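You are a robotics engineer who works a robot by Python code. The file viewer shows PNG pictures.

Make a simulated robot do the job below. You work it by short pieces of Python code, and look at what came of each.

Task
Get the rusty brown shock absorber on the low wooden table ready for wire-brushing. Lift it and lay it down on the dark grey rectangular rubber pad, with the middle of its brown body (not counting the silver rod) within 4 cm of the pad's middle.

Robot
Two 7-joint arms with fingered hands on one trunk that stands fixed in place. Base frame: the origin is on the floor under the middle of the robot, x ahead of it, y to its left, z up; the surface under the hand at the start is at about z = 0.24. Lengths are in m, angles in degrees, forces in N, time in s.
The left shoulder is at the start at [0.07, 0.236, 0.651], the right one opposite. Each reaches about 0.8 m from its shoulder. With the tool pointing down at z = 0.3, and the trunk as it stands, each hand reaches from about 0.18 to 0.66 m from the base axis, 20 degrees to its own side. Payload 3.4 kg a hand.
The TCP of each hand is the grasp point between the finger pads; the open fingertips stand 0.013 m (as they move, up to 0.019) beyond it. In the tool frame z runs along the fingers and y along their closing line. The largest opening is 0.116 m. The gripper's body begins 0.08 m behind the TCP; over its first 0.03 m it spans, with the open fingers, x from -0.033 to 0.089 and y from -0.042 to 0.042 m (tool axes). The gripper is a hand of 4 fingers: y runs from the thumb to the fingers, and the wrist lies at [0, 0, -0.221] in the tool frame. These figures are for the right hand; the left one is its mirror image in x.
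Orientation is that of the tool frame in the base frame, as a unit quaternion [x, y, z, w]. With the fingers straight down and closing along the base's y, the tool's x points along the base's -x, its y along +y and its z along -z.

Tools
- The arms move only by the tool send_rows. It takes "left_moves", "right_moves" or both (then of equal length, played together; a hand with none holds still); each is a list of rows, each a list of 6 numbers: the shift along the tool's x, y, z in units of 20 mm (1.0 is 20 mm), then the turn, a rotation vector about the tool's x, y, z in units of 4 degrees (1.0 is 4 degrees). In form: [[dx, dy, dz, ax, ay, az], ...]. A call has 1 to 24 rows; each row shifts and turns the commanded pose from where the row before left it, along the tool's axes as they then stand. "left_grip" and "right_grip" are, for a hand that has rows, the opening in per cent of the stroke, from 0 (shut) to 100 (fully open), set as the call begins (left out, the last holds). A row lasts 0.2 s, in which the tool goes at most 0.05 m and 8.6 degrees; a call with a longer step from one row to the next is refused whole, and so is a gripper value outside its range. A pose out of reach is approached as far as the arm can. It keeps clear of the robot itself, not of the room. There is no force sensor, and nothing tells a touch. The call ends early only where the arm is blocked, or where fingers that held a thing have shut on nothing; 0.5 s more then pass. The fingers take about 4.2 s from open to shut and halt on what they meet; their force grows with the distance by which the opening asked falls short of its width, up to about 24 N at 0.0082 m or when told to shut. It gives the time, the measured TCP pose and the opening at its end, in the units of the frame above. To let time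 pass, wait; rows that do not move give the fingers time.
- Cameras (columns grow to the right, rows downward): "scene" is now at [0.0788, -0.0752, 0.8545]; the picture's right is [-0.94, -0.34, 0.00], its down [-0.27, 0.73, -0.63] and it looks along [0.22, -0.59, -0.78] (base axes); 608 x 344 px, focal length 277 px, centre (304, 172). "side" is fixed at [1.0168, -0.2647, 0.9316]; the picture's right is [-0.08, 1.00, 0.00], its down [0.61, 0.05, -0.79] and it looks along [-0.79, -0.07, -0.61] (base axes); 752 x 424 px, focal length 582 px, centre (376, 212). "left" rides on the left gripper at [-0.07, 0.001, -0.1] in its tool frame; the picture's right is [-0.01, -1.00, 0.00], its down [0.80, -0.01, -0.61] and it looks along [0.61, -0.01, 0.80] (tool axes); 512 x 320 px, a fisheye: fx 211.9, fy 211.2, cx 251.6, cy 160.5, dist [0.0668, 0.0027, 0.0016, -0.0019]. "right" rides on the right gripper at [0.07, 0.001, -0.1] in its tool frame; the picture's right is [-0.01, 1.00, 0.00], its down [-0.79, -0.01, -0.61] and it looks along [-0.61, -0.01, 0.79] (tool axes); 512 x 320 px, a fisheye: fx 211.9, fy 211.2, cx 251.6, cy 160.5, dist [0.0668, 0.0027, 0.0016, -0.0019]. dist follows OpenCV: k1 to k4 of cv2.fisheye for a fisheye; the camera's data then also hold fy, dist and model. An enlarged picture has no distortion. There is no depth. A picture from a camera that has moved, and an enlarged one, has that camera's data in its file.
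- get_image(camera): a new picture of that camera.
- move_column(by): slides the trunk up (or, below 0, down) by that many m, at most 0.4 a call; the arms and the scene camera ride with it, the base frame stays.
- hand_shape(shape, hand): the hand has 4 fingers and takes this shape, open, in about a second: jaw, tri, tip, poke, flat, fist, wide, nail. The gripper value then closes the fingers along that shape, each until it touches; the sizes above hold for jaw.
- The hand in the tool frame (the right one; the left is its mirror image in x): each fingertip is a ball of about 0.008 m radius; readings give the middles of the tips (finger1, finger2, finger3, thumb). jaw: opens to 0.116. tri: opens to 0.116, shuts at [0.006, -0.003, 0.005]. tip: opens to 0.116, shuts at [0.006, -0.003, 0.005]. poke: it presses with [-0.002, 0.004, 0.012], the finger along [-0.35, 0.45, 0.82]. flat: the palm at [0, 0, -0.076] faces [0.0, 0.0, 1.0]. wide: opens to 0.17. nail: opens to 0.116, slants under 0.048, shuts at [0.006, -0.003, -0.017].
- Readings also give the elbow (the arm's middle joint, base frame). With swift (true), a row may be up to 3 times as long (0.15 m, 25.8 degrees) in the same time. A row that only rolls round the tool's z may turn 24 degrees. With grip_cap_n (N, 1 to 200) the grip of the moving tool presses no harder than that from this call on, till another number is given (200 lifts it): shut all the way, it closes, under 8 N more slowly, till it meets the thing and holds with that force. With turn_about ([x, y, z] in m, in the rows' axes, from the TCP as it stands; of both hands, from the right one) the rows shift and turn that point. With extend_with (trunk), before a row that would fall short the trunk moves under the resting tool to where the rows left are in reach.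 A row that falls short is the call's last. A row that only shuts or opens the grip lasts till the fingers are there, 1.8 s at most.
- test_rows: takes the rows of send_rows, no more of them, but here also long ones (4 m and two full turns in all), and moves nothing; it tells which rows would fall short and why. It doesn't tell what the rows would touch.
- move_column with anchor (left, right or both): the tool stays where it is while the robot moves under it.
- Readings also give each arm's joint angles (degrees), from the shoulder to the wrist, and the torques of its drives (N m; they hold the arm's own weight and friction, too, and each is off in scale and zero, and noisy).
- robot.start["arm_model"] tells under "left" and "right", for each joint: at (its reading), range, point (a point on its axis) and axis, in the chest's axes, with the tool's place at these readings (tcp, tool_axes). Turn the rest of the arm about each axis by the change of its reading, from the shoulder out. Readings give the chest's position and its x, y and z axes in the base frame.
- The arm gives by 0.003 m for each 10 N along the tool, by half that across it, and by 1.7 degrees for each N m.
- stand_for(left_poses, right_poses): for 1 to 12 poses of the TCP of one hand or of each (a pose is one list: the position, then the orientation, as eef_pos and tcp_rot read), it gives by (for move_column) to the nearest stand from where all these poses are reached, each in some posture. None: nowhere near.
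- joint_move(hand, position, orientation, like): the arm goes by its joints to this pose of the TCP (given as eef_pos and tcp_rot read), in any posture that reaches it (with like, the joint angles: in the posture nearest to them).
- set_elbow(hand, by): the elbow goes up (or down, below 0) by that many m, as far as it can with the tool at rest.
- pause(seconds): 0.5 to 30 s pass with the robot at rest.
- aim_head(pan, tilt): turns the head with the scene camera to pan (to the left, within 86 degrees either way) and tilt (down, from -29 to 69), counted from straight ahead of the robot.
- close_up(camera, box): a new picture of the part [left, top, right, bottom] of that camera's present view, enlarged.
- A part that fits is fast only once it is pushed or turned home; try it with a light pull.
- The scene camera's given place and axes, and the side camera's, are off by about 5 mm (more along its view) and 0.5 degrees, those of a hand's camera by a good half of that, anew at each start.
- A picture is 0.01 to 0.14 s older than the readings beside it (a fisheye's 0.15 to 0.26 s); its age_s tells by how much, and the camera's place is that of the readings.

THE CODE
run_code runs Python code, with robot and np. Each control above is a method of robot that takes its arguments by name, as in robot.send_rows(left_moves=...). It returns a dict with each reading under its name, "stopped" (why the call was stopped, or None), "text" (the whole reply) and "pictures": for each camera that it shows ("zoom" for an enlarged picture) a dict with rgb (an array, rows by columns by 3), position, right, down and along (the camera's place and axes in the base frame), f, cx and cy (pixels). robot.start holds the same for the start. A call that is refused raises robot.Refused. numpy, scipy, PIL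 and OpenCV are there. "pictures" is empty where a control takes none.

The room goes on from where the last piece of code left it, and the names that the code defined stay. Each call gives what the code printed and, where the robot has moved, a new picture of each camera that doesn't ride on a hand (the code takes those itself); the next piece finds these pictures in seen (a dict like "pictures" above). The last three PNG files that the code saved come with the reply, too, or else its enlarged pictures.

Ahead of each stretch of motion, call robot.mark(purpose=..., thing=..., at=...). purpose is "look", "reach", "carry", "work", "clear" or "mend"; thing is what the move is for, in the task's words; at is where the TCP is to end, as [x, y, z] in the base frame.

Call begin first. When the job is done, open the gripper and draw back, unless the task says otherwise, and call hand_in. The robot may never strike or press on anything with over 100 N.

Request:
begin()

```text
The code runs in /workdir/runs/start0.
time: 0.0
left_eef_pos: [0.4076, -0.0426, 0.5781]
left_tcp_rot: [0.001, 1.0, 0.001, -0.001]
left_opening: 0.1158
left_shape: jaw
left_fingertips: [[-0.0192, 0.0659, 0.0051], [0.0187, 0.0664, 0.0045], [0.0189, -0.0652, 0.0053], [-0.0196, -0.066, 0.0055]]
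left_joint angles: [97.6, 5.9, -71.8, 86.0, -83.4, 109.3, -7.6]
left_joint torques: [11.42, 0.94, 4.95, 0.51, -0.02, 0.21, 0.25]
left_elbow: [0.3408, 0.2388, 0.6982]
right_eef_pos: [0.3477, -0.4638, 0.5103]
right_tcp_rot: [-0.001, 1.0, -0.001, -0.001]
right_opening: 0.1159
right_shape: jaw
right_fingertips: [[0.0194, 0.0656, 0.0042], [-0.0193, 0.0657, 0.0048], [-0.0191, -0.0665, 0.0044], [0.0192, -0.0661, 0.0048]]
right_joint angles: [28.9, 114.6, -28.2, 113.1, 110.8, -84.4, -79.8]
right_joint torques: [4.34, 8.93, 5.02, -2.25, 0.04, -0.04, -0.07]
right_elbow: [0.0446, -0.4902, 0.7532]
trunk travel left (down, up): [-0.158, 0.782]
chest position: [0.0004, -0.0013, 0.6512]
chest axes: [[1.0, 0.0002, -0.0021], [-0.0002, 1.0, 0.0017], [0.0021, -0.0017, 1.0]]
head pan, tilt: [-69.9, 50.8]
at 0 s; pictures: scene, side
```

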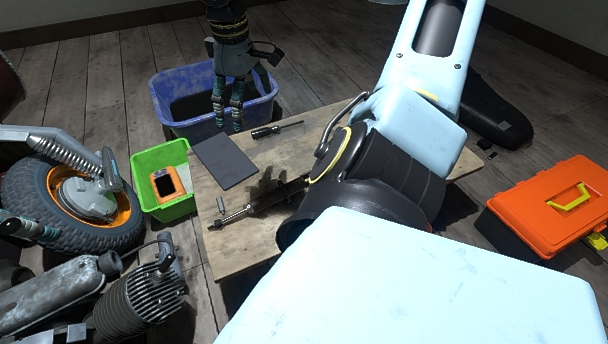

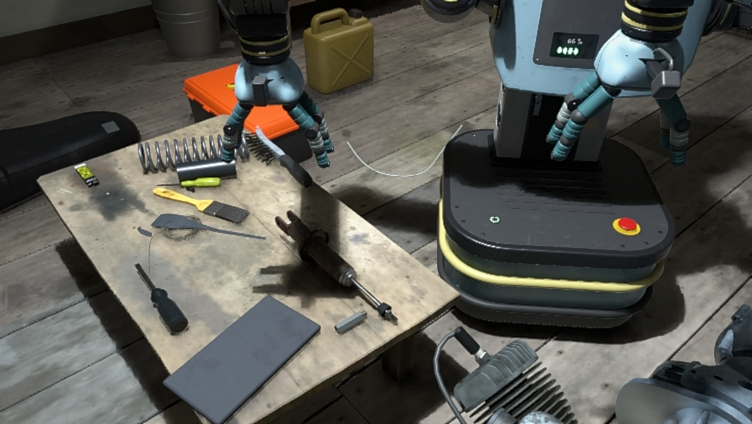

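```python
print(robot.start.keys())
for k,v in robot.start['pictures'].items():
    print(k,{a:b for a,b in v.items() if a!='rgb'})
z1=robot.close_up(camera='side',box=[260,190,420,340])
z2=robot.close_up(camera='side',box=[140,270,380,424])
z3=robot.close_up(camera='scene',box=[180,120,330,245])
print(z1['text'])
```

```text
dict_keys(['stopped', 'text', 'time', 'left_eef_pos', 'left_tcp_rot', 'left_opening', 'left_shape', 'left_fingertips', 'left_joint angles', 'left_joint torques', 'left_elbow', 'right_eef_pos', 'right_tcp_rot', 'right_opening', 'right_shape', 'right_fingertips', 'right_joint angles', 'right_joint torques', 'right_elbow', 'trunk travel left (down, up)', 'chest position', 'chest axes', 'head pan, tilt', 'pictures', 'arm_model'])
scene {'position': array([ 0.0788, -0.0752,  0.8545]), 'right': array([-0.9389, -0.3443,  0.0014]), 'down': array([-0.2682,  0.7289, -0.6299]), 'along': array([ 0.2159, -0.5917, -0.7767]), 'f': 276.6, 'cx': 304.0, 'cy': 172.0, 'age_s': 0.019}
right {'position': array([ 0.2783, -0.4648,  0.6098]), 'right': array([ 0.0086,  1.    , -0.0016]), 'down': array([ 0.7952, -0.0059,  0.6063]), 'along': array([ 0.6063, -0.0064, -0.7952]), 'f': 211.9, 'cx': 251.6, 'cy': 160.5, 'fy': 211.2, 'dist': array([ 0.0668,  0.0027,  0.0016, -0.0019]), 'model': 'fisheye', 'age_s': 0.229}
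left {'position': array([ 0.4785, -0.0427,  0.6777]), 'right': array([ 9.e-03, -1.e+00, -1.e-04]), 'down': array([-0.7935, -0.0072,  0.6085]), 'along': array([-0.6085, -0.0054, -0.7935]), 'f': 211.9, 'cx': 251.6, 'cy': 160.5, 'fy': 211.2, 'dist': array([ 0.0668,  0.0027,  0.0016, -0.0019]), 'model': 'fisheye', 'age_s': 0.177}
side {'position': array([ 1.0168, -0.2647,  0.9316]), 'right': array([-0.0843,  0.9964,  0.    ]), 'down': array([ 0.6071,  0.0514, -0.793 ]), 'along': array([-0.7902, -0.0669, -0.6092]), 'f': 582.5, 'cx': 376.0, 'cy': 212.0, 'age_s': 0.096}
2.83 times; it has an f, cx and cy of its own
at 0 s; pictures: 002_zoom.png, 003_zoom.png, 004_zoom.png
```

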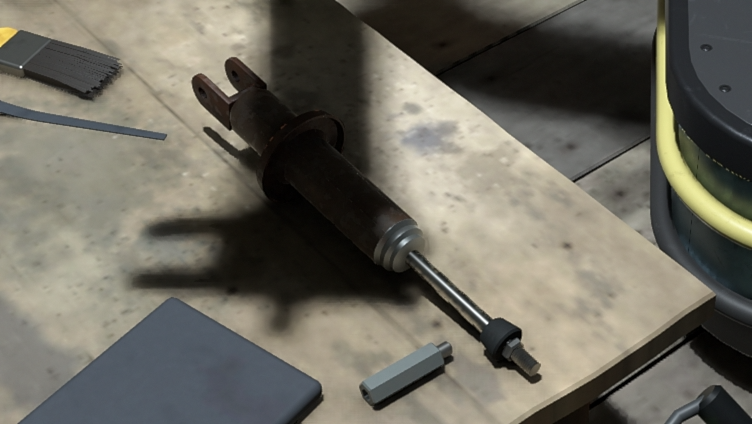

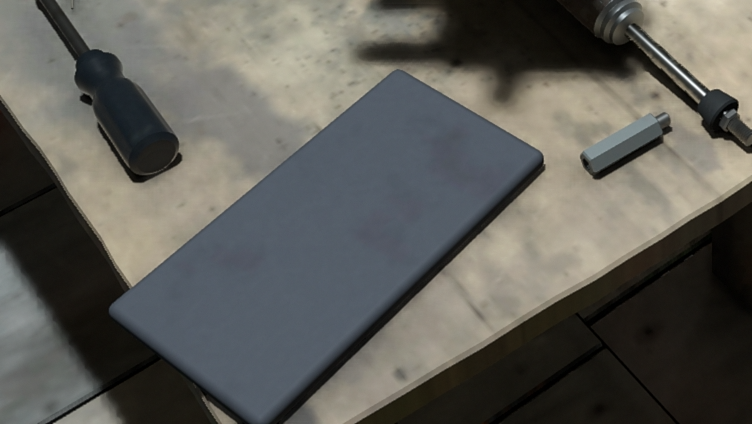

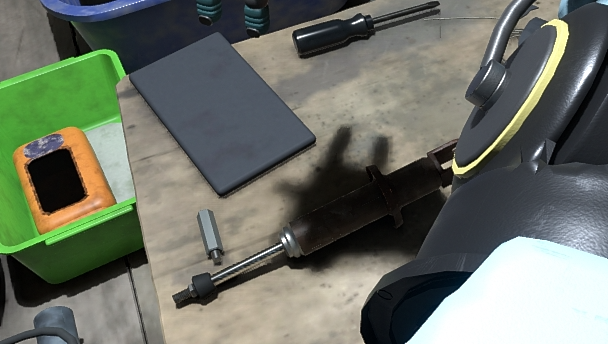

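```python
from PIL import Image
import cv2
Z1=z1['pictures']['zoom'];Z2=z2['pictures']['zoom'];Z3=z3['pictures']['zoom']
def ray(c,u,v):
    if c.get('model')=='fisheye':
        K=np.array([[c['f'],0,c['cx']],[0,c['fy'],c['cy']],[0,0,1.]])
        p=cv2.fisheye.undistortPoints(np.array([[[u,v]]],float),K,np.array(c['dist'],float))[0,0]
    else:
        p=[(u-c['cx'])/c['f'],(v-c['cy'])/c['f']]
    d=np.array(c['along'])+p[0]*np.array(c['right'])+p[1]*np.array(c['down'])
    return np.array(c['position']),d/np.linalg.norm(d)
def onz(c,u,v,z):
    o,d=ray(c,u,v);return o+d*(z-o[2])/d[2]
def tri(*obs):
    A=np.zeros((3,3));b=np.zeros(3)
    rs=[ray(*o) for o in obs]
    for o,d in rs:
        M=np.eye(3)-np.outer(d,d);A+=M;b+=M@o
    p=np.linalg.solve(A,b)
    return p,[round(float(np.linalg.norm(np.cross(p-o,d))),4) for o,d in rs]
def proj(c,p):
    q=np.array(p)-c['position'];x,y,z=q@c['right'],q@c['down'],q@c['along']
    if c.get('model')=='fisheye':
        K=np.array([[c['f'],0,c['cx']],[0,c['fy'],c['cy']],[0,0,1.]])
        return cv2.fisheye.distortPoints(np.array([[[x/z,y/z]]]),K,np.array(c['dist'],float))[0,0]
    return np.array([c['cx']+c['f']*x/z,c['cy']+c['f']*y/z])
np.set_printoptions(precision=4,suppress=True)
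print('rod tip',tri((Z1,535,369),(Z3,175,299)))
print('bush',tri((Z1,501,340),(Z3,203,285)))
print('rod root',tri((Z1,411,256),(Z3,283,246)))
print('pad c1',tri((Z2,398,68),(Z3,317,139)))
print('pad c2',tri((Z2,546,154),(Z3,221,194)))
print('pad c3',tri((Z2,107,309),(Z3,218,31)))
print('hex tip',tri((Z1,448,349),(Z3,217,262)))
r=robot.get_image(camera='right');R0=r['pictures']['right']
Image.fromarray(R0['rgb']).resize((1024,640)).save('r0.png')
r=robot.get_image(camera='left');L0=r['pictures']['left']
Image.fromarray(L0['rgb']).resize((1024,640)).save('l0.png')
```

```text
rod tip (array([ 0.4034, -0.2878,  0.2501]), [0.0028, 0.0028])
bush (array([ 0.3862, -0.3075,  0.2528]), [0.0025, 0.0025])
rod root (array([ 0.3343, -0.3632,  0.2624]), [0.0021, 0.0021])
pad c1 (array([ 0.366 , -0.4965,  0.2499]), [0.001, 0.001])
pad c2 (array([ 0.4233, -0.4007,  0.2496]), [0.0025, 0.0025])
pad c3 (array([ 0.5448, -0.6037,  0.25  ]), [0.0006, 0.0006])
hex tip (array([ 0.3898, -0.3359,  0.2463]), [0.0015, 0.0015])
at 0 s; pictures: r0.png, l0.png
```

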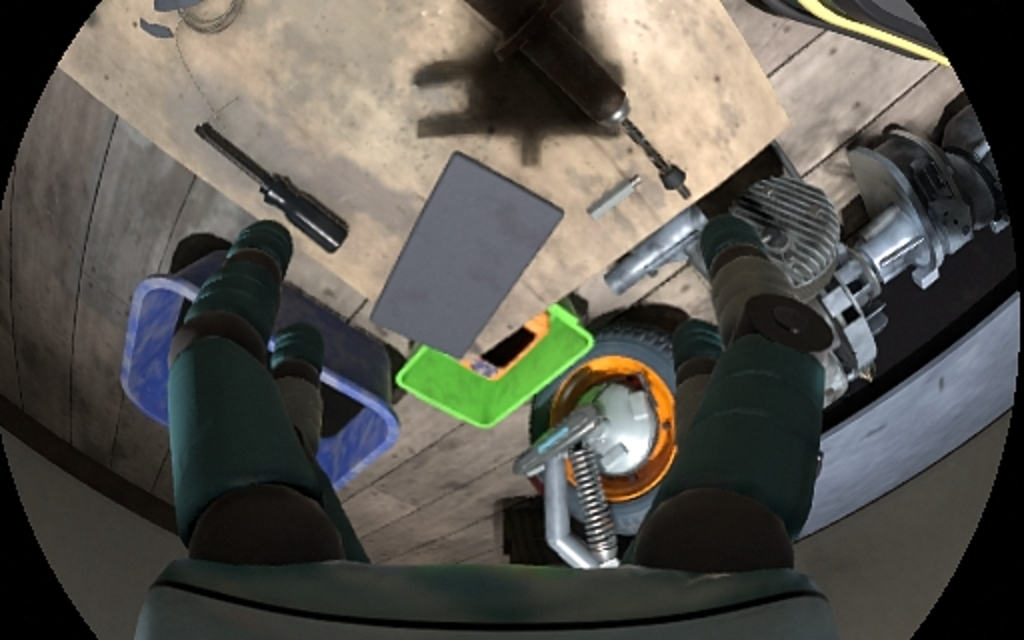

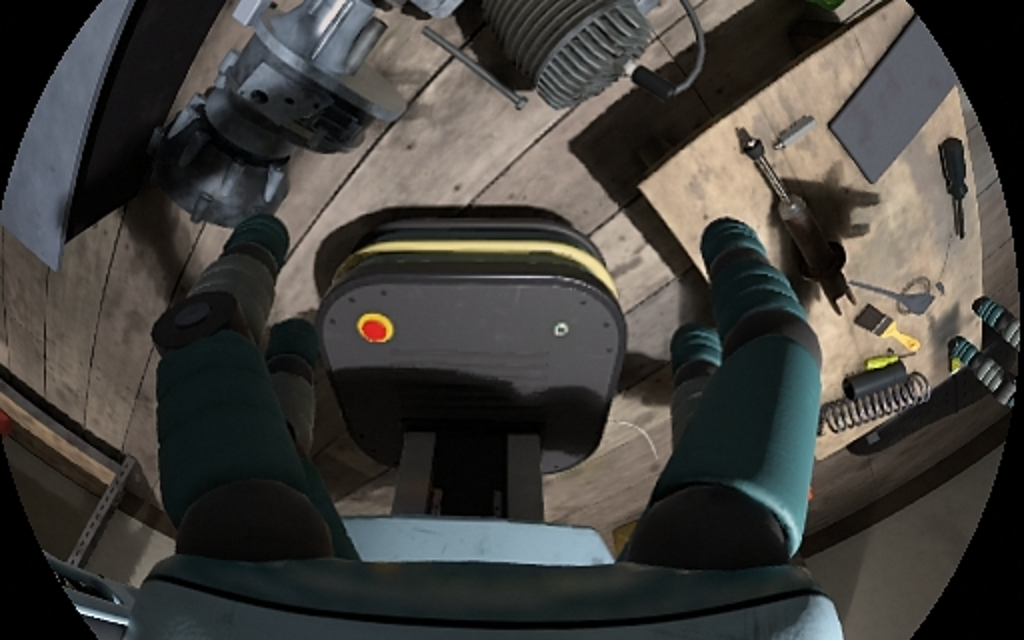

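```python
def gam(rgb,g=0.5): return (255*(rgb/255.)**g).astype(np.uint8)
a=robot.close_up(camera='right',box=[200,0,370,110]);ZR=a['pictures']['zoom']
b=robot.close_up(camera='left',box=[340,55,460,165]);ZL=b['pictures']['zoom']
c=robot.close_up(camera='side',box=[255,200,380,292]);ZS=c['pictures']['zoom']
for n,z in (('zr',ZR),('zl',ZL),('zs',ZS)):
    im=Image.fromarray(gam(z['rgb'],0.55));print(n,im.size);im.resize((im.width*2,im.height*2),Image.LANCZOS).save(n+'.png')
```

```text
zr (512, 512)
zl (512, 512)
zs (752, 424)
at 0 s; pictures: zr.png, zl.png, zs.png
```

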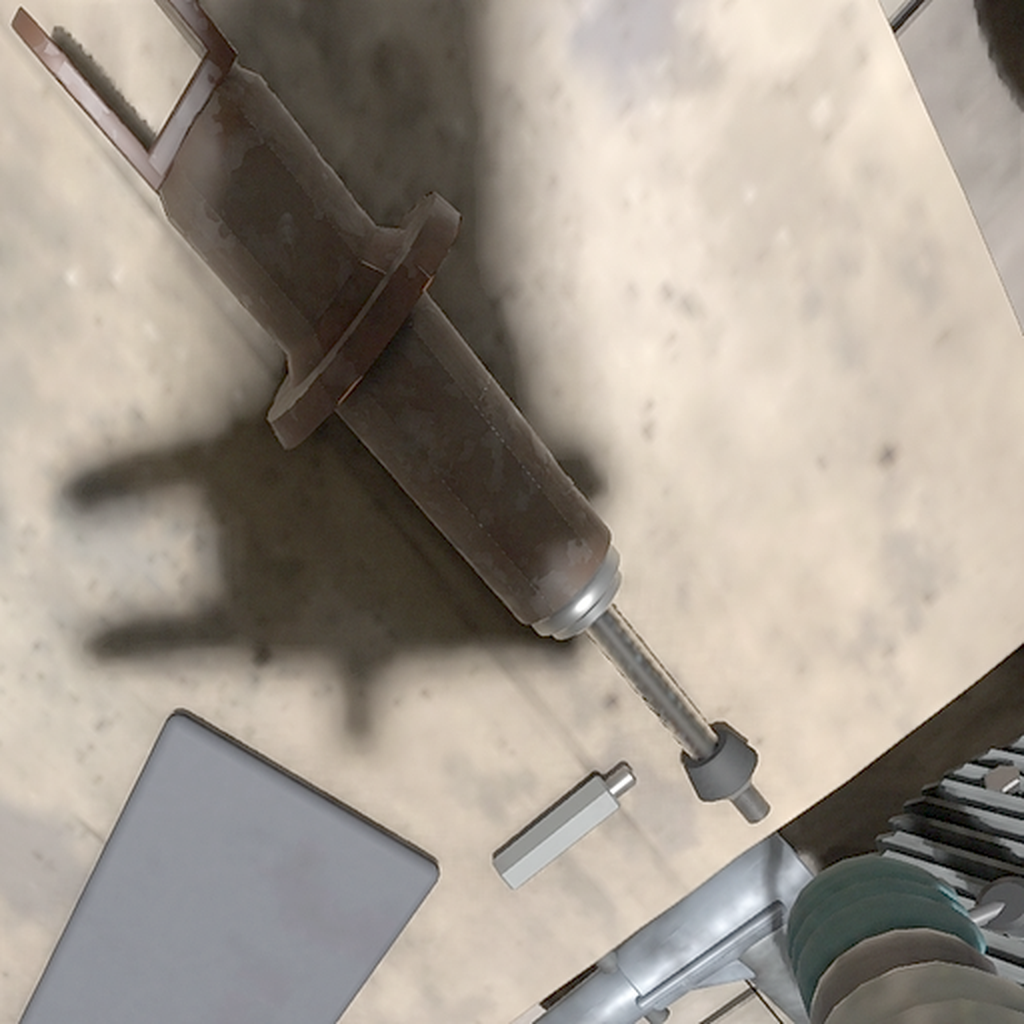

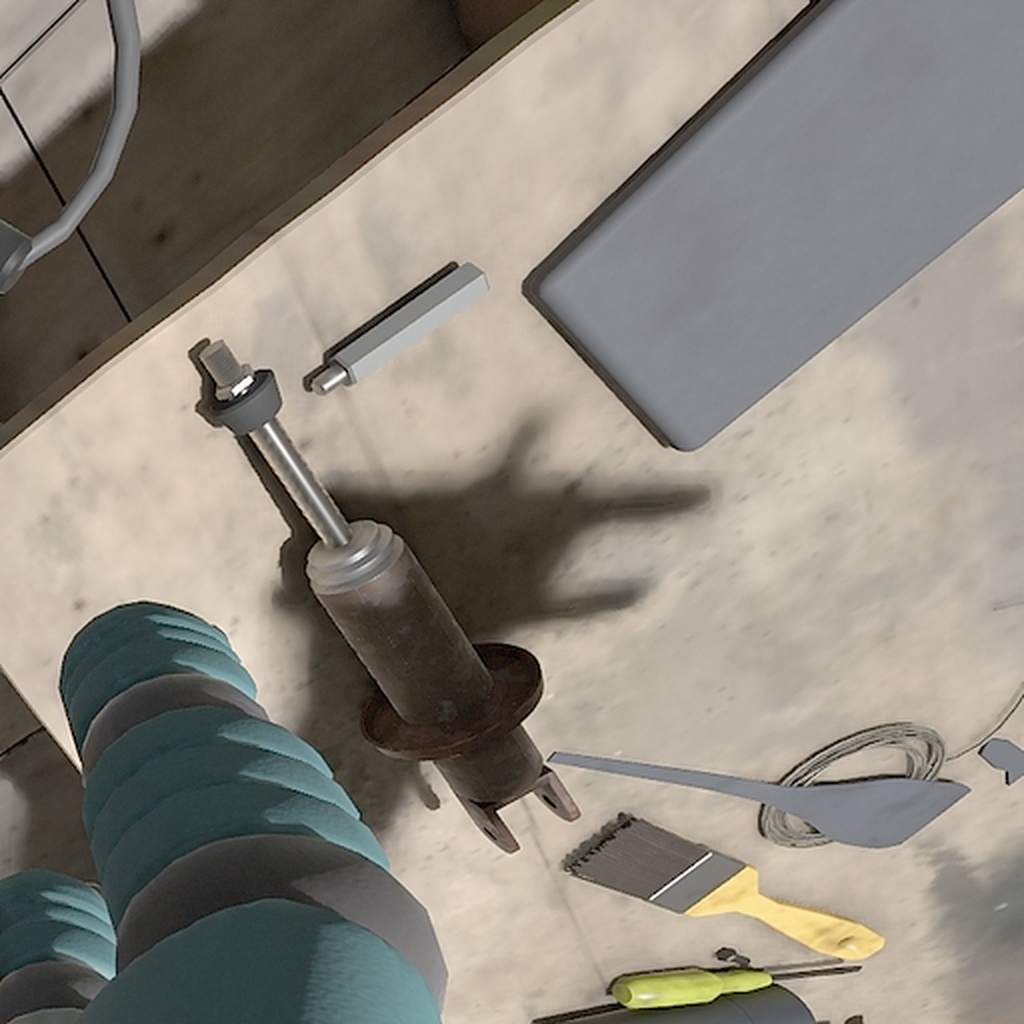

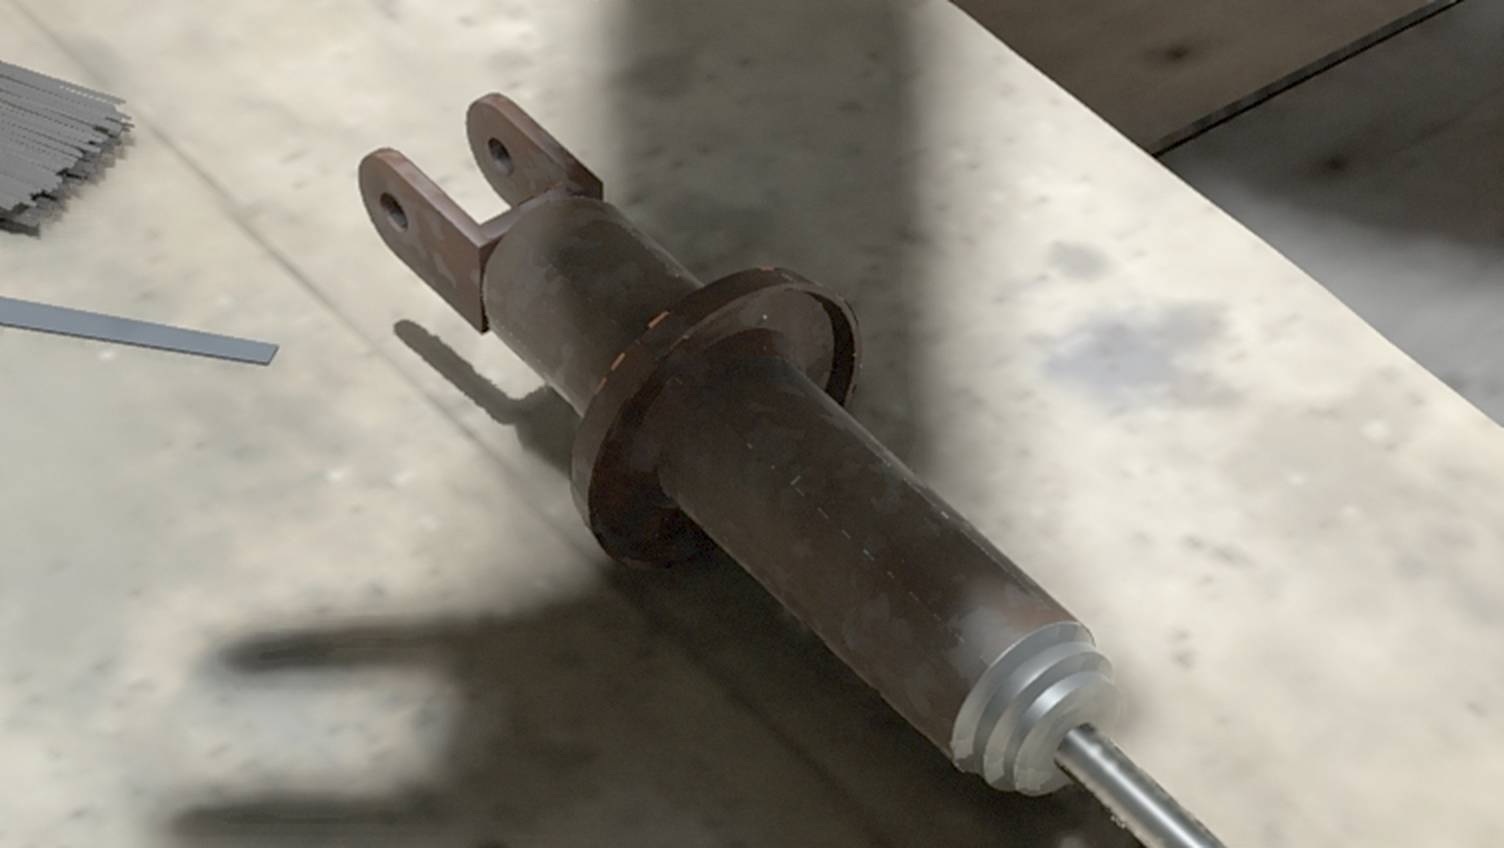

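```python
def H(c,u,v): return (c,u/2,v/2)
P={}
P['tip']=tri((Z1,535,369),(Z3,175,299),H(ZR,759,815),H(ZL,213,349))
P['bush']=tri((Z1,501,340),(Z3,203,285),H(ZR,722,764),H(ZL,248,402))
P['root']=tri((Z1,411,256),(Z3,283,246),H(ZL,339,540),H(ZR,595,612))
P['capbase']=tri(H(ZS,1022,697),H(ZR,571,585),H(ZL,358,562))
P['flange']=tri(H(ZS,716,416),H(ZR,365,320),H(ZL,452,702))
P['forkbase']=tri(H(ZS,543,258),H(ZR,199,125),H(ZL,508,787))
P['forktipA']=tri(H(ZS,366,167),H(ZR,19,15),H(ZL,572,817))
P['forktipB']=tri(H(ZS,476,110),H(ZL,510,848))
P['pad1']=tri((Z2,398,68),(Z3,317,139),H(ZR,176,711),H(ZL,690,453))
P['pad2']=tri((Z2,546,154),(Z3,221,194),H(ZR,441,870),H(ZL,536,290))
P['pad3']=tri((Z2,107,309),(Z3,218,31),H(R0,370,318))
P['pad4']=tri((Z2,262,428),(Z3,128,76),H(R0,460,360))
P['greytip']=tri(H(ZS,273,354),H(ZL,551,758))
P['hextip']=tri((Z1,448,349),(Z3,217,262),H(ZR,630,773),H(ZL,316,385))
for k,v in P.items(): print(k,v)
ax=P['tip'][0]-P['flange'][0];ax/=np.linalg.norm(ax);print(ax,np.degrees(np.arctan2(ax[1],ax[0])),np.degrees(np.arcsin(ax[2])))
for k in ['tip','bush','root','capbase','forkbase','forktipA','forktipB']:
    d=P[k][0]-P['flange'][0];print(k,d@ax,d-ax*(d@ax))
# diameters
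print('body dia',np.linalg.norm(onz(*H(ZR,440,525),0.268)-onz(*H(ZR,535,437),0.268)))
print('flange dia',np.linalg.norm(onz(*H(ZR,278,435),0.275)-onz(*H(ZR,448,203),0.275)))
pc=np.mean([P['pad%d'%i][0] for i in (1,2,3,4)],0);print('pad centre',pc)
pl=(P['pad3'][0]+P['pad4'][0]-P['pad1'][0]-P['pad2'][0])/2;print(pl,np.linalg.norm(pl),np.degrees(np.arctan2(pl[1],pl[0])))
print(robot.start['arm_model']['right'])
```

```text
tip (array([ 0.4064, -0.2912,  0.2499]), [0.0063, 0.0027, 0.0043, 0.0031])
bush (array([ 0.3882, -0.3108,  0.2525]), [0.0058, 0.0019, 0.0036, 0.0035])
root (array([ 0.3368, -0.3666,  0.2623]), [0.0056, 0.0025, 0.0031, 0.0042])
capbase (array([ 0.3301, -0.3763,  0.2674]), [0.0054, 0.004, 0.002])
flange (array([ 0.2686, -0.4421,  0.277 ]), [0.0064, 0.0042, 0.0031])
forkbase (array([ 0.2327, -0.4817,  0.2865]), [0.0078, 0.0046, 0.004])
forktipA (array([ 0.2169, -0.5187,  0.2918]), [0.0069, 0.0051, 0.0022])
forktipB (array([ 0.2053, -0.4929,  0.2983]), [0.0021, 0.0021])
pad1 (array([ 0.3689, -0.5008,  0.2514]), [0.0058, 0.0041, 0.0051, 0.0046])
pad2 (array([ 0.4266, -0.4048,  0.2499]), [0.0068, 0.0031, 0.0055, 0.0035])
pad3 (array([ 0.5452, -0.6069,  0.2502]), [0.0037, 0.002, 0.0056])
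pad4 (array([ 0.6043, -0.5108,  0.2493]), [0.0054, 0.0031, 0.008])
greytip (array([ 0.2291, -0.5327,  0.2541]), [0.0025, 0.0025])
hextip (array([ 0.3926, -0.3397,  0.246 ]), [0.0057, 0.0029, 0.0045, 0.0037])
[ 0.6684  0.7321 -0.1313] 47.603758796494006 -7.5450049482313934
tip 0.20612382460134948 [0. 0. 0.]
bush 0.17927932012375494 [-0.0002  0.     -0.0009]
root 0.10279227882189358 [-0.0005  0.0002 -0.0011]
capbase 0.09057070888327794 [ 0.001  -0.0005  0.0023]
forkbase -0.054160138665894836 [0.0004 0.0001 0.0024]
forktipA -0.09259073550433815 [ 0.0102 -0.0088  0.0027]
forktipB -0.08225174578777332 [-0.0083  0.0095  0.0105]
body dia 0.032765254564987537
flange dia 0.06339342343637074
pad centre [ 0.4862 -0.5058  0.2502]
[ 0.177  -0.1061 -0.0009] 0.20635940754610463 -30.93388028150691
{'at': [28.89, 114.56, -28.17, 113.12, 110.78, -84.39, -79.82], 'range': [[-66.0, 170.0], [-23.0, 147.0], [-147.0, 147.0], [2.0, 144.0], [-164.0, 164.0], [-115.0, 115.0], [-172.0, 172.0]], 'point': [[0.0686, -0.1681, 0.0005], [0.0686, -0.235, 0.0006], [0.0521, -0.3095, 0.0306], [0.0416, -0.4892, 0.102], [0.1424, -0.4982, 0.103], [0.3446, -0.4618, 0.0833], [0.3448, -0.4619, 0.0283]], 'axis': [[0.0, -1.0, 0.0017], [-0.8745, -0.0008, -0.4849], [-0.2016, -0.9089, 0.3651], [0.024, 0.368, 0.9295], [0.9797, 0.1765, -0.0951], [0.1776, -0.9841, 0.0034], [0.0031, -0.0029, -1.0]], 'slides': [False, False, False, False, False, False, False], 'tcp': [0.3453, -0.4624, -0.1381], 'tool_axes': [[-1.0, -0.0009, -0.0031], [-0.0009, 1.0, -0.0029], [0.0031, -0.0029, -1.0]]}
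at 0 s; pictures: none, as the robot has not moved
```

```python
from scipy.spatial.transform import Rotation as Rot, Slerp
SC=robot.start['pictures']['scene'];SD=robot.start['pictures']['side']
print('green rim',tri(H(R0,400,381),(SC,186,139)),tri(H(R0,484,425),(SC,131,156)),tri(H(R0,592,342),(SC,145,212)))
print('blue rim',tri(H(R0,396,420),(SC,163,122)))
print('table corner',tri((SD,460,293),(SC,214,281),H(R0,790,122),H(L0,639,186)))
def frame(yaw,tilt):
    a=np.array([np.cos(np.radians(yaw))*np.cos(np.radians(tilt)),np.sin(np.radians(yaw))*np.cos(np.radians(tilt)),-np.sin(np.radians(tilt))])
    x=-a; z=np.array([0,0,-1.]);z-=x*(z@x);z/=np.linalg.norm(z);y=np.cross(z,x)
    return Rot.from_matrix(np.c_[x,y,z]),a
def rows_from(p,R,poses):
    rows=[]
    for q,S in poses:
        rows.append([float(t) for t in np.r_[R.inv().apply(q-p)/0.02,np.degrees((R.inv()*S).as_rotvec())/4]]);p,R=q,S
    return rows
def line(p,R,q,S,n,ease=True):
    sl=Slerp([0,1],Rot.concatenate([R,S]));out=[]
    for i in range(1,n+1):
        t=i/n
        if ease:t=0.5*t+0.5*(3*t*t-2*t**3)
        out.append((p+(q-p)*t,sl(min(t,1))))
    return out
def pose(r): return np.array(r['right_eef_pos']),Rot.from_quat(r['right_tcp_rot'])
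def show(r):
    print(r['stopped'],*[ (k,r[k]) for k in ('time','right_eef_pos','right_tcp_rot','right_opening','right_fingertips','right_joint angles','right_joint torques','right_elbow','chest position')],sep='\n')
Rg,ag=frame(47.6,7.0)
fl=np.array([0.2686,-0.4421,0.274])
g=fl+0.043*ag
pre=g-Rg.apply([0,0,0.085])
p0,R0q=pose(robot.start)
path=line(p0,R0q,pre,Rg,9)+line(pre,Rg,g,Rg,3)
Rp,ap=frame(-31,9.5)
pl_=np.array([pc[0],pc[1],0.282])+ap*(0.043-0.012)
up=np.array([0,0,0.07])
path2=path+[(g+up,Rg)]+line(g+up,Rg,pl_+up,Rp,8)+[(pl_,Rp)]
print(g,pre,pl_)
print(robot.test_rows(right_moves=rows_from(p0,R0q,path2))['text'])
```

```text
green rim (array([ 0.7725, -0.6412,  0.1141]), [0.0074, 0.0074]) (array([ 0.9257, -0.5079,  0.0902]), [0.0018, 0.0018]) (array([ 0.7084, -0.3275,  0.0969]), [0.0034, 0.0034])
blue rim (array([ 0.8792, -0.6675,  0.1302]), [0.0072, 0.0072])
table corner (array([ 0.3287, -0.1907,  0.2378]), [0.0073, 0.0003, 0.0049, 0.0029])
[ 0.2974 -0.4106  0.2688] [ 0.3044 -0.4029  0.3531] [ 0.5125 -0.5216  0.2769]
right hand would fall short: row 22 (row 22: the arm is stretched; short by 0.009 m and 0.0 degrees; the last pose is in reach with the trunk moved by -0.05 m; with extend_with the robot looks for a place from which the rows are in reach)
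right fingertips at the last pose, as now bent (base frame): [[0.529, -0.455, 0.276], [0.562, -0.474, 0.27], [0.493, -0.587, 0.269], [0.461, -0.568, 0.276]]
at 0 s; pictures: scene, side
```

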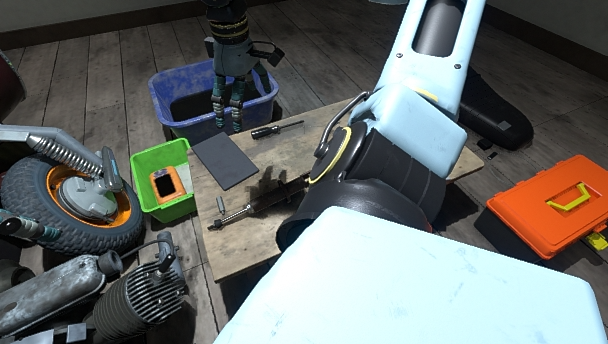

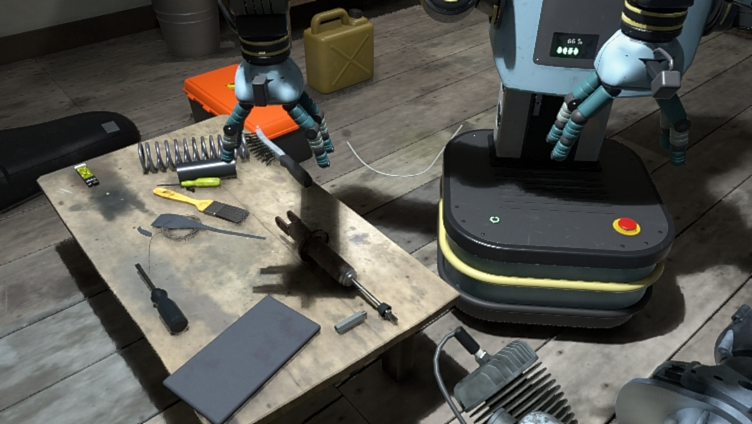

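```python
robot.mark(purpose='reach',thing='rusty brown shock absorber',at=[float(v) for v in g])
r=robot.move_column(by=-0.10);show(r)
p,R=pose(r)
pre=g-Rg.apply([0,0,0.07])
path=line(p,R,pre,Rg,8)
pl_=np.array([pc[0],pc[1],0.282])+ap*(0.043-0.015)
path2=path+[(g,Rg),(g+up,Rg)]+line(g+up,Rg,pl_+up,Rp,8)+[(pl_,Rp)]
t=robot.test_rows(right_moves=rows_from(p,R,path2))['text'];print(t)
if 'would fall short' not in t:
    r=robot.send_rows(right_moves=rows_from(p,R,path),right_grip=65);show(r)
    R1=robot.get_image(camera='right')['pictures']['right']
    Image.fromarray(gam(R1['rgb'],0.6)).resize((1024,640)).save('r1.png')
    ZR1=robot.close_up(camera='right',box=[150,0,354,204])['pictures']['zoom']
    Image.fromarray(gam(ZR1['rgb'],0.55)).resize((1024,1024)).save('zr1.png')
```

```text
None
('time', 1.9)
('right_eef_pos', [0.3478, -0.4642, 0.4099])
('right_tcp_rot', [-0.001, 1.0, 0.0, -0.001])
('right_opening', 0.1159)
('right_fingertips', [[0.0194, 0.0656, 0.0042], [-0.0193, 0.0657, 0.0048], [-0.0191, -0.0665, 0.0044], [0.0192, -0.0661, 0.0048]])
('right_joint angles', [28.8, 114.4, -28.1, 113.0, 110.7, -84.5, -79.9])
('right_joint torques', [3.64, 8.31, 4.8, -2.12, 0.0, 0.04, -0.08])
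('right_elbow', [0.0429, -0.4903, 0.6506])
('chest position', [0.0019, -0.0006, 0.5532])
every row is in reach
right fingertips at the last pose, as now bent (base frame): [[0.527, -0.453, 0.277], [0.559, -0.473, 0.271], [0.491, -0.586, 0.27], [0.458, -0.566, 0.277]]
None
('time', 4.6)
('right_eef_pos', [0.3018, -0.4041, 0.3392])
('right_tcp_rot', [-0.402, 0.914, -0.024, -0.054])
('right_opening', 0.0757)
('right_fingertips', [[0.0187, 0.0462, 0.0052], [-0.0193, 0.0459, 0.0048], [-0.0187, -0.0453, 0.0038], [0.0192, -0.0461, 0.005]])
('right_joint angles', [28.7, 112.7, -35.9, 131.8, 99.2, -79.5, -109.1])
('right_joint torques', [4.05, 8.02, 4.07, -1.22, 0.07, -0.11, -0.09])
('right_elbow', [0.0461, -0.496, 0.6408])
('chest position', [0.0018, -0.0005, 0.5531])
at 5 s; pictures: scene, side, r1.png, zr1.png
```

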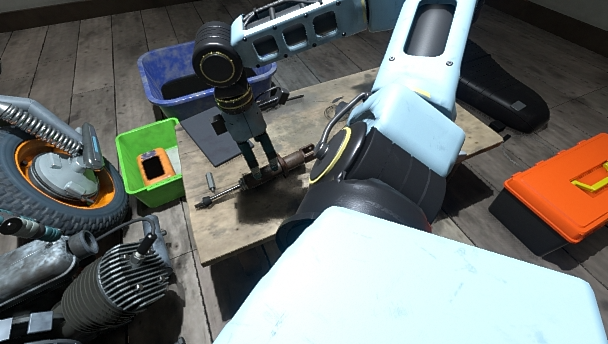

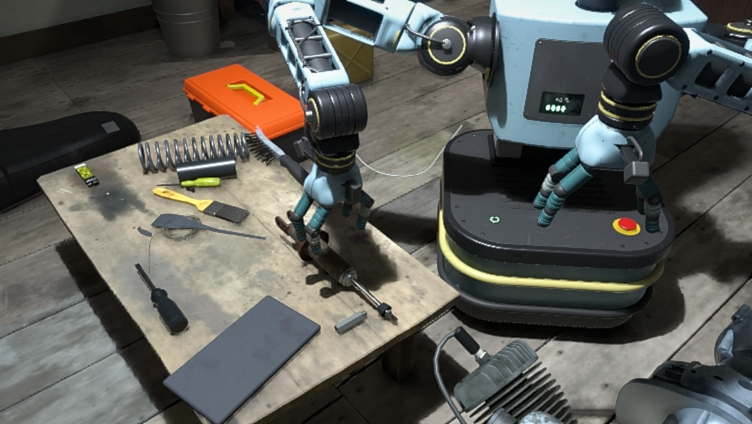

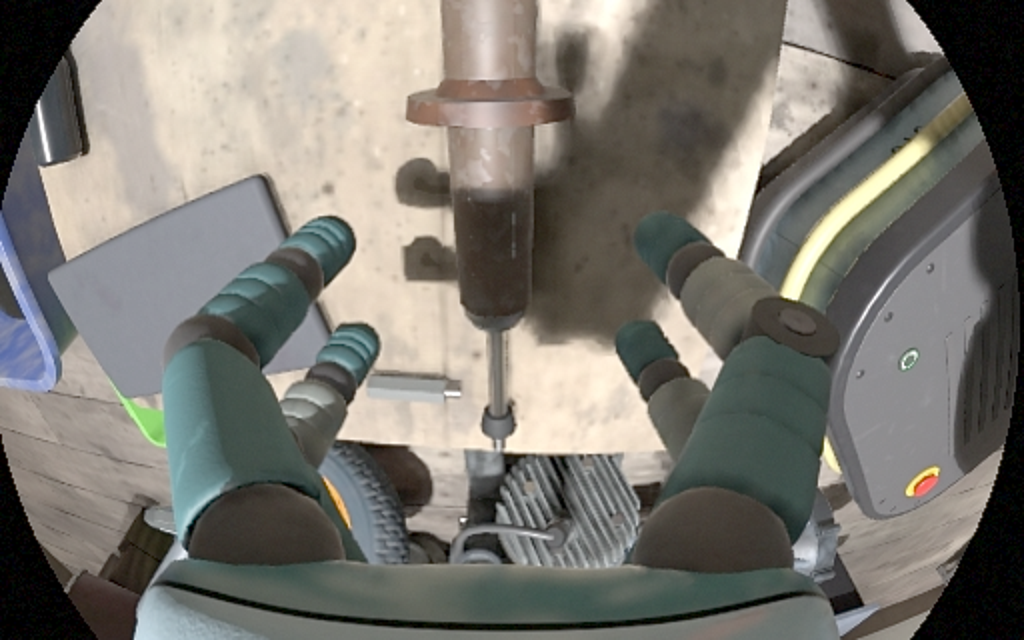

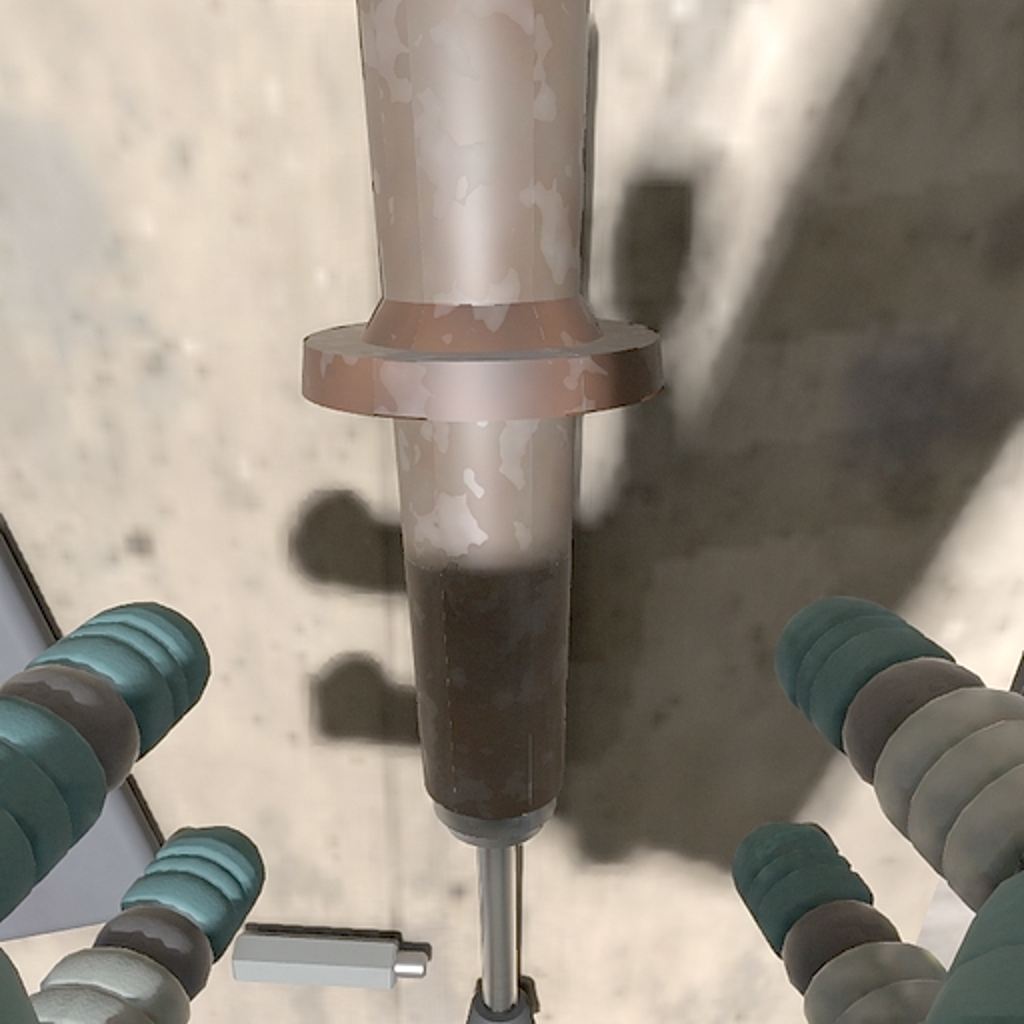

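```python
p,R=pose(r)
f2=tri(H(ZR1,483,367),H(ZR,365,320),H(ZL,452,702));print('flange',f2,R.inv().apply(f2[0]-p))
c2=tri(H(ZR1,494,790),H(ZR,571,585),H(ZL,358,562));print('cap',c2,R.inv().apply(c2[0]-p))
b2=tri(H(R1,499,423),H(ZR,722,764),H(ZL,248,402));print('bush',b2,R.inv().apply(b2[0]-p))
for n,(u,v,z) in dict(fl=(483,367,0.274),cap=(494,790,0.263),bl=(408,570,0.269),br=(571,570,0.269),fl_l=(303,367,0.274),fl_r=(663,367,0.274)).items():
    q=onz(*H(ZR1,u,v),z);print(n,q,R.inv().apply(q-p))
for t in r['right_fingertips']: print(2*proj(ZR1,p+R.apply(t)))
print(R.inv().apply(g-p))
```

```text
flange (array([ 0.2697, -0.4457,  0.2776]), [0.0025, 0.0023, 0.0003]) [ 0.0448 -0.0044  0.0674]
cap (array([ 0.3312, -0.3792,  0.2685]), [0.0021, 0.0018, 0.0014]) [-0.0463 -0.0048  0.0657]
bush (array([ 0.3902, -0.3137,  0.2569]), [0.0034, 0.0032, 0.0015]) [-0.1352 -0.0041  0.0669]
fl [ 0.2723 -0.4455  0.274 ] [ 0.0424 -0.0062  0.0707]
cap [ 0.3355 -0.3763  0.263 ] [-0.052  -0.006   0.0706]
bl [ 0.3102 -0.4292  0.269 ] [ 0.0044 -0.0231  0.0712]
br [ 0.285  -0.4057  0.269 ] [0.0042 0.0113 0.0712]
fl_l [ 0.2964 -0.4679  0.274 ] [ 0.0427 -0.0391  0.0707]
fl_r [ 0.2482 -0.4231  0.274 ] [0.0421 0.0267 0.0707]
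[856.4488 640.3111]
[798.7021 855.6113]
[243.7403 859.6292]
[184.1703 642.2805]
[-0.0006 -0.0011  0.0709]
at 5 s; pictures: none, as the robot has not moved
```

```python
g=p+R.apply([0.002,-0.002,0.072]);print(g)
robot.mark(purpose='reach',thing='rusty brown shock absorber',at=[float(v) for v in g])
r=robot.send_rows(right_moves=rows_from(p,R,line(p,R,g,R,5)));show(r)
if r['stopped'] is None:
    r=robot.send_rows(right_moves=[[0]*6]*2,right_grip=0);show(r)
R2=robot.get_image(camera='right')['pictures']['right']
Image.fromarray(gam(R2['rgb'],0.6)).resize((1024,640)).save('r2.png')
ZS2=robot.close_up(camera='side',box=[255,190,415,330])['pictures']['zoom']
Image.fromarray(gam(ZS2['rgb'],0.55)).save('zs2.png')
```

```text
[ 0.2962 -0.4132  0.2679]
None
('time', 6.0)
('right_eef_pos', [0.2955, -0.413, 0.2672])
('right_tcp_rot', [-0.402, 0.914, -0.024, -0.054])
('right_opening', 0.0757)
('right_fingertips', [[0.0187, 0.0462, 0.0052], [-0.0193, 0.0459, 0.0048], [-0.0187, -0.0453, 0.0038], [0.0192, -0.0461, 0.005]])
('right_joint angles', [22.7, 109.0, -44.4, 130.3, 88.5, -69.7, -107.2])
('right_joint torques', [3.55, 8.2, 4.07, -0.61, -0.05, -0.07, -0.04])
('right_elbow', [0.0608, -0.5006, 0.6242])
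('chest position', [0.0019, -0.0005, 0.5531])
None
('time', 9.1)
('right_eef_pos', [0.2955, -0.4125, 0.2666])
('right_tcp_rot', [-0.402, 0.914, -0.023, -0.054])
('right_opening', 0.0284)
('right_fingertips', [[0.0184, 0.0198, 0.0044], [-0.019, 0.0202, 0.0037], [-0.0185, -0.0209, 0.0042], [0.0185, -0.0209, 0.0045]])
('right_joint angles', [22.7, 109.1, -44.5, 130.4, 88.4, -69.5, -107.1])
('right_joint torques', [5.47, 9.55, 5.81, -0.45, -0.03, -0.36, -0.05])
('right_elbow', [0.0608, -0.5006, 0.6242])
('chest position', [0.0021, -0.0008, 0.553])
at 9 s; pictures: scene, side, r2.png, zs2.png
```

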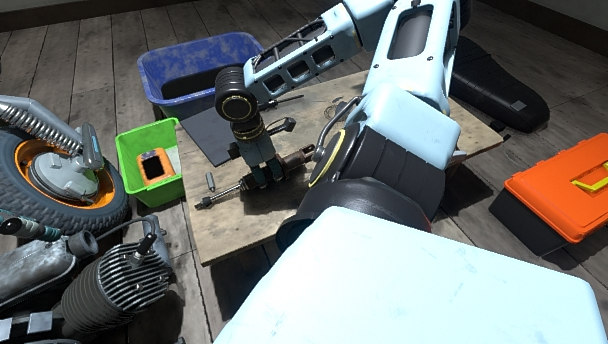

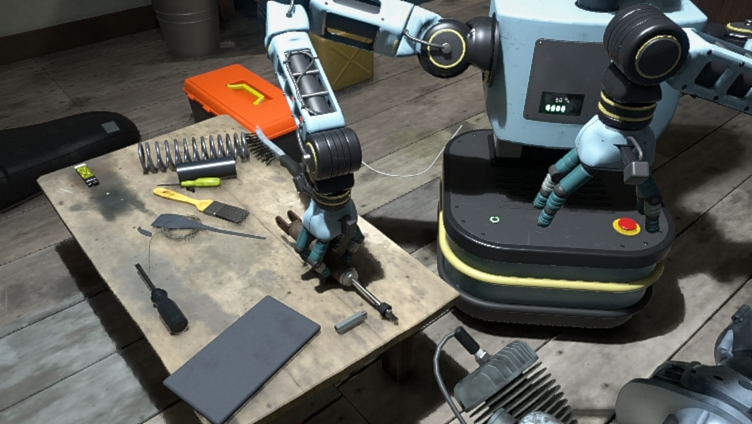

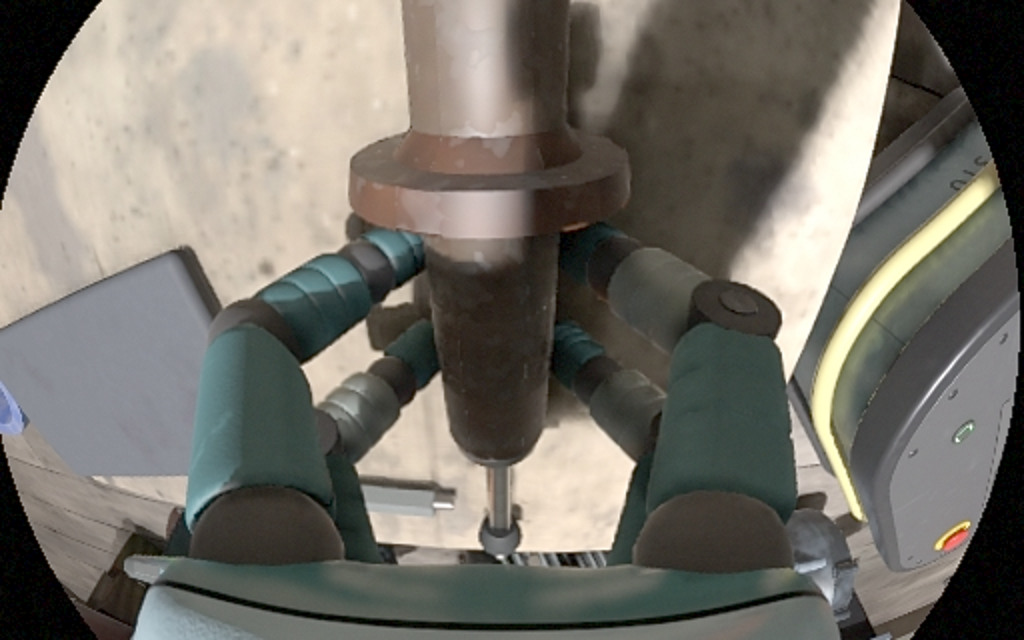

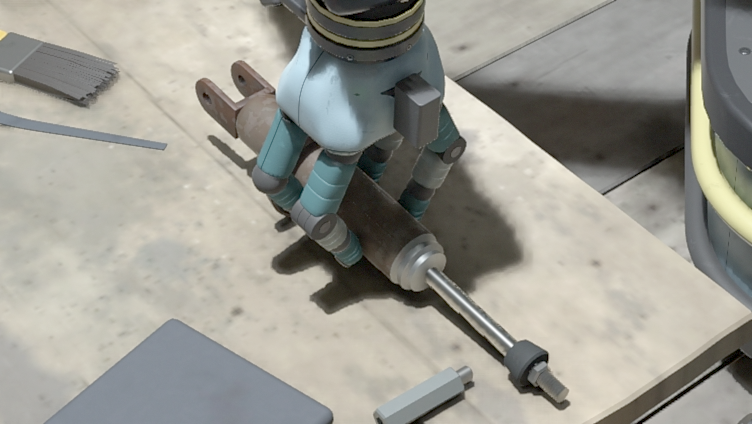

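```python
p,R=pose(r);pG,RG=p,R
robot.mark(purpose='carry',thing='rusty brown shock absorber',at=[float(v) for v in pl_])
r=robot.send_rows(right_moves=rows_from(p,R,line(p,R,p+[0.004,0,0.055],R,5)));show(r)
R3=robot.get_image(camera='right')['pictures']['right']
Image.fromarray(gam(R3['rgb'],0.6)).resize((1024,640)).save('r3.png')
ZS3=robot.close_up(camera='side',box=[255,170,415,310])['pictures']['zoom']
Image.fromarray(gam(ZS3['rgb'],0.55)).save('zs3.png')
ZC3=robot.close_up(camera='scene',box=[170,120,320,215])['pictures']['zoom']
Image.fromarray(gam(ZC3['rgb'],0.55)).save('zc3.png')
```

```text
None
('time', 11.3)
('right_eef_pos', [0.3003, -0.4147, 0.3231])
('right_tcp_rot', [-0.402, 0.914, -0.023, -0.054])
('right_opening', 0.0286)
('right_fingertips', [[0.0184, 0.0198, 0.0044], [-0.019, 0.0202, 0.0037], [-0.0185, -0.0209, 0.0042], [0.0185, -0.0209, 0.0045]])
('right_joint angles', [27.9, 113.3, -39.0, 130.9, 97.6, -76.3, -110.7])
('right_joint torques', [4.8, 8.62, 5.93, -1.6, -0.17, -0.31, -0.03])
('right_elbow', [0.0484, -0.4945, 0.6443])
('chest position', [0.0021, -0.0009, 0.5531])
at 11 s; pictures: scene, side, r3.png, zs3.png, zc3.png
```

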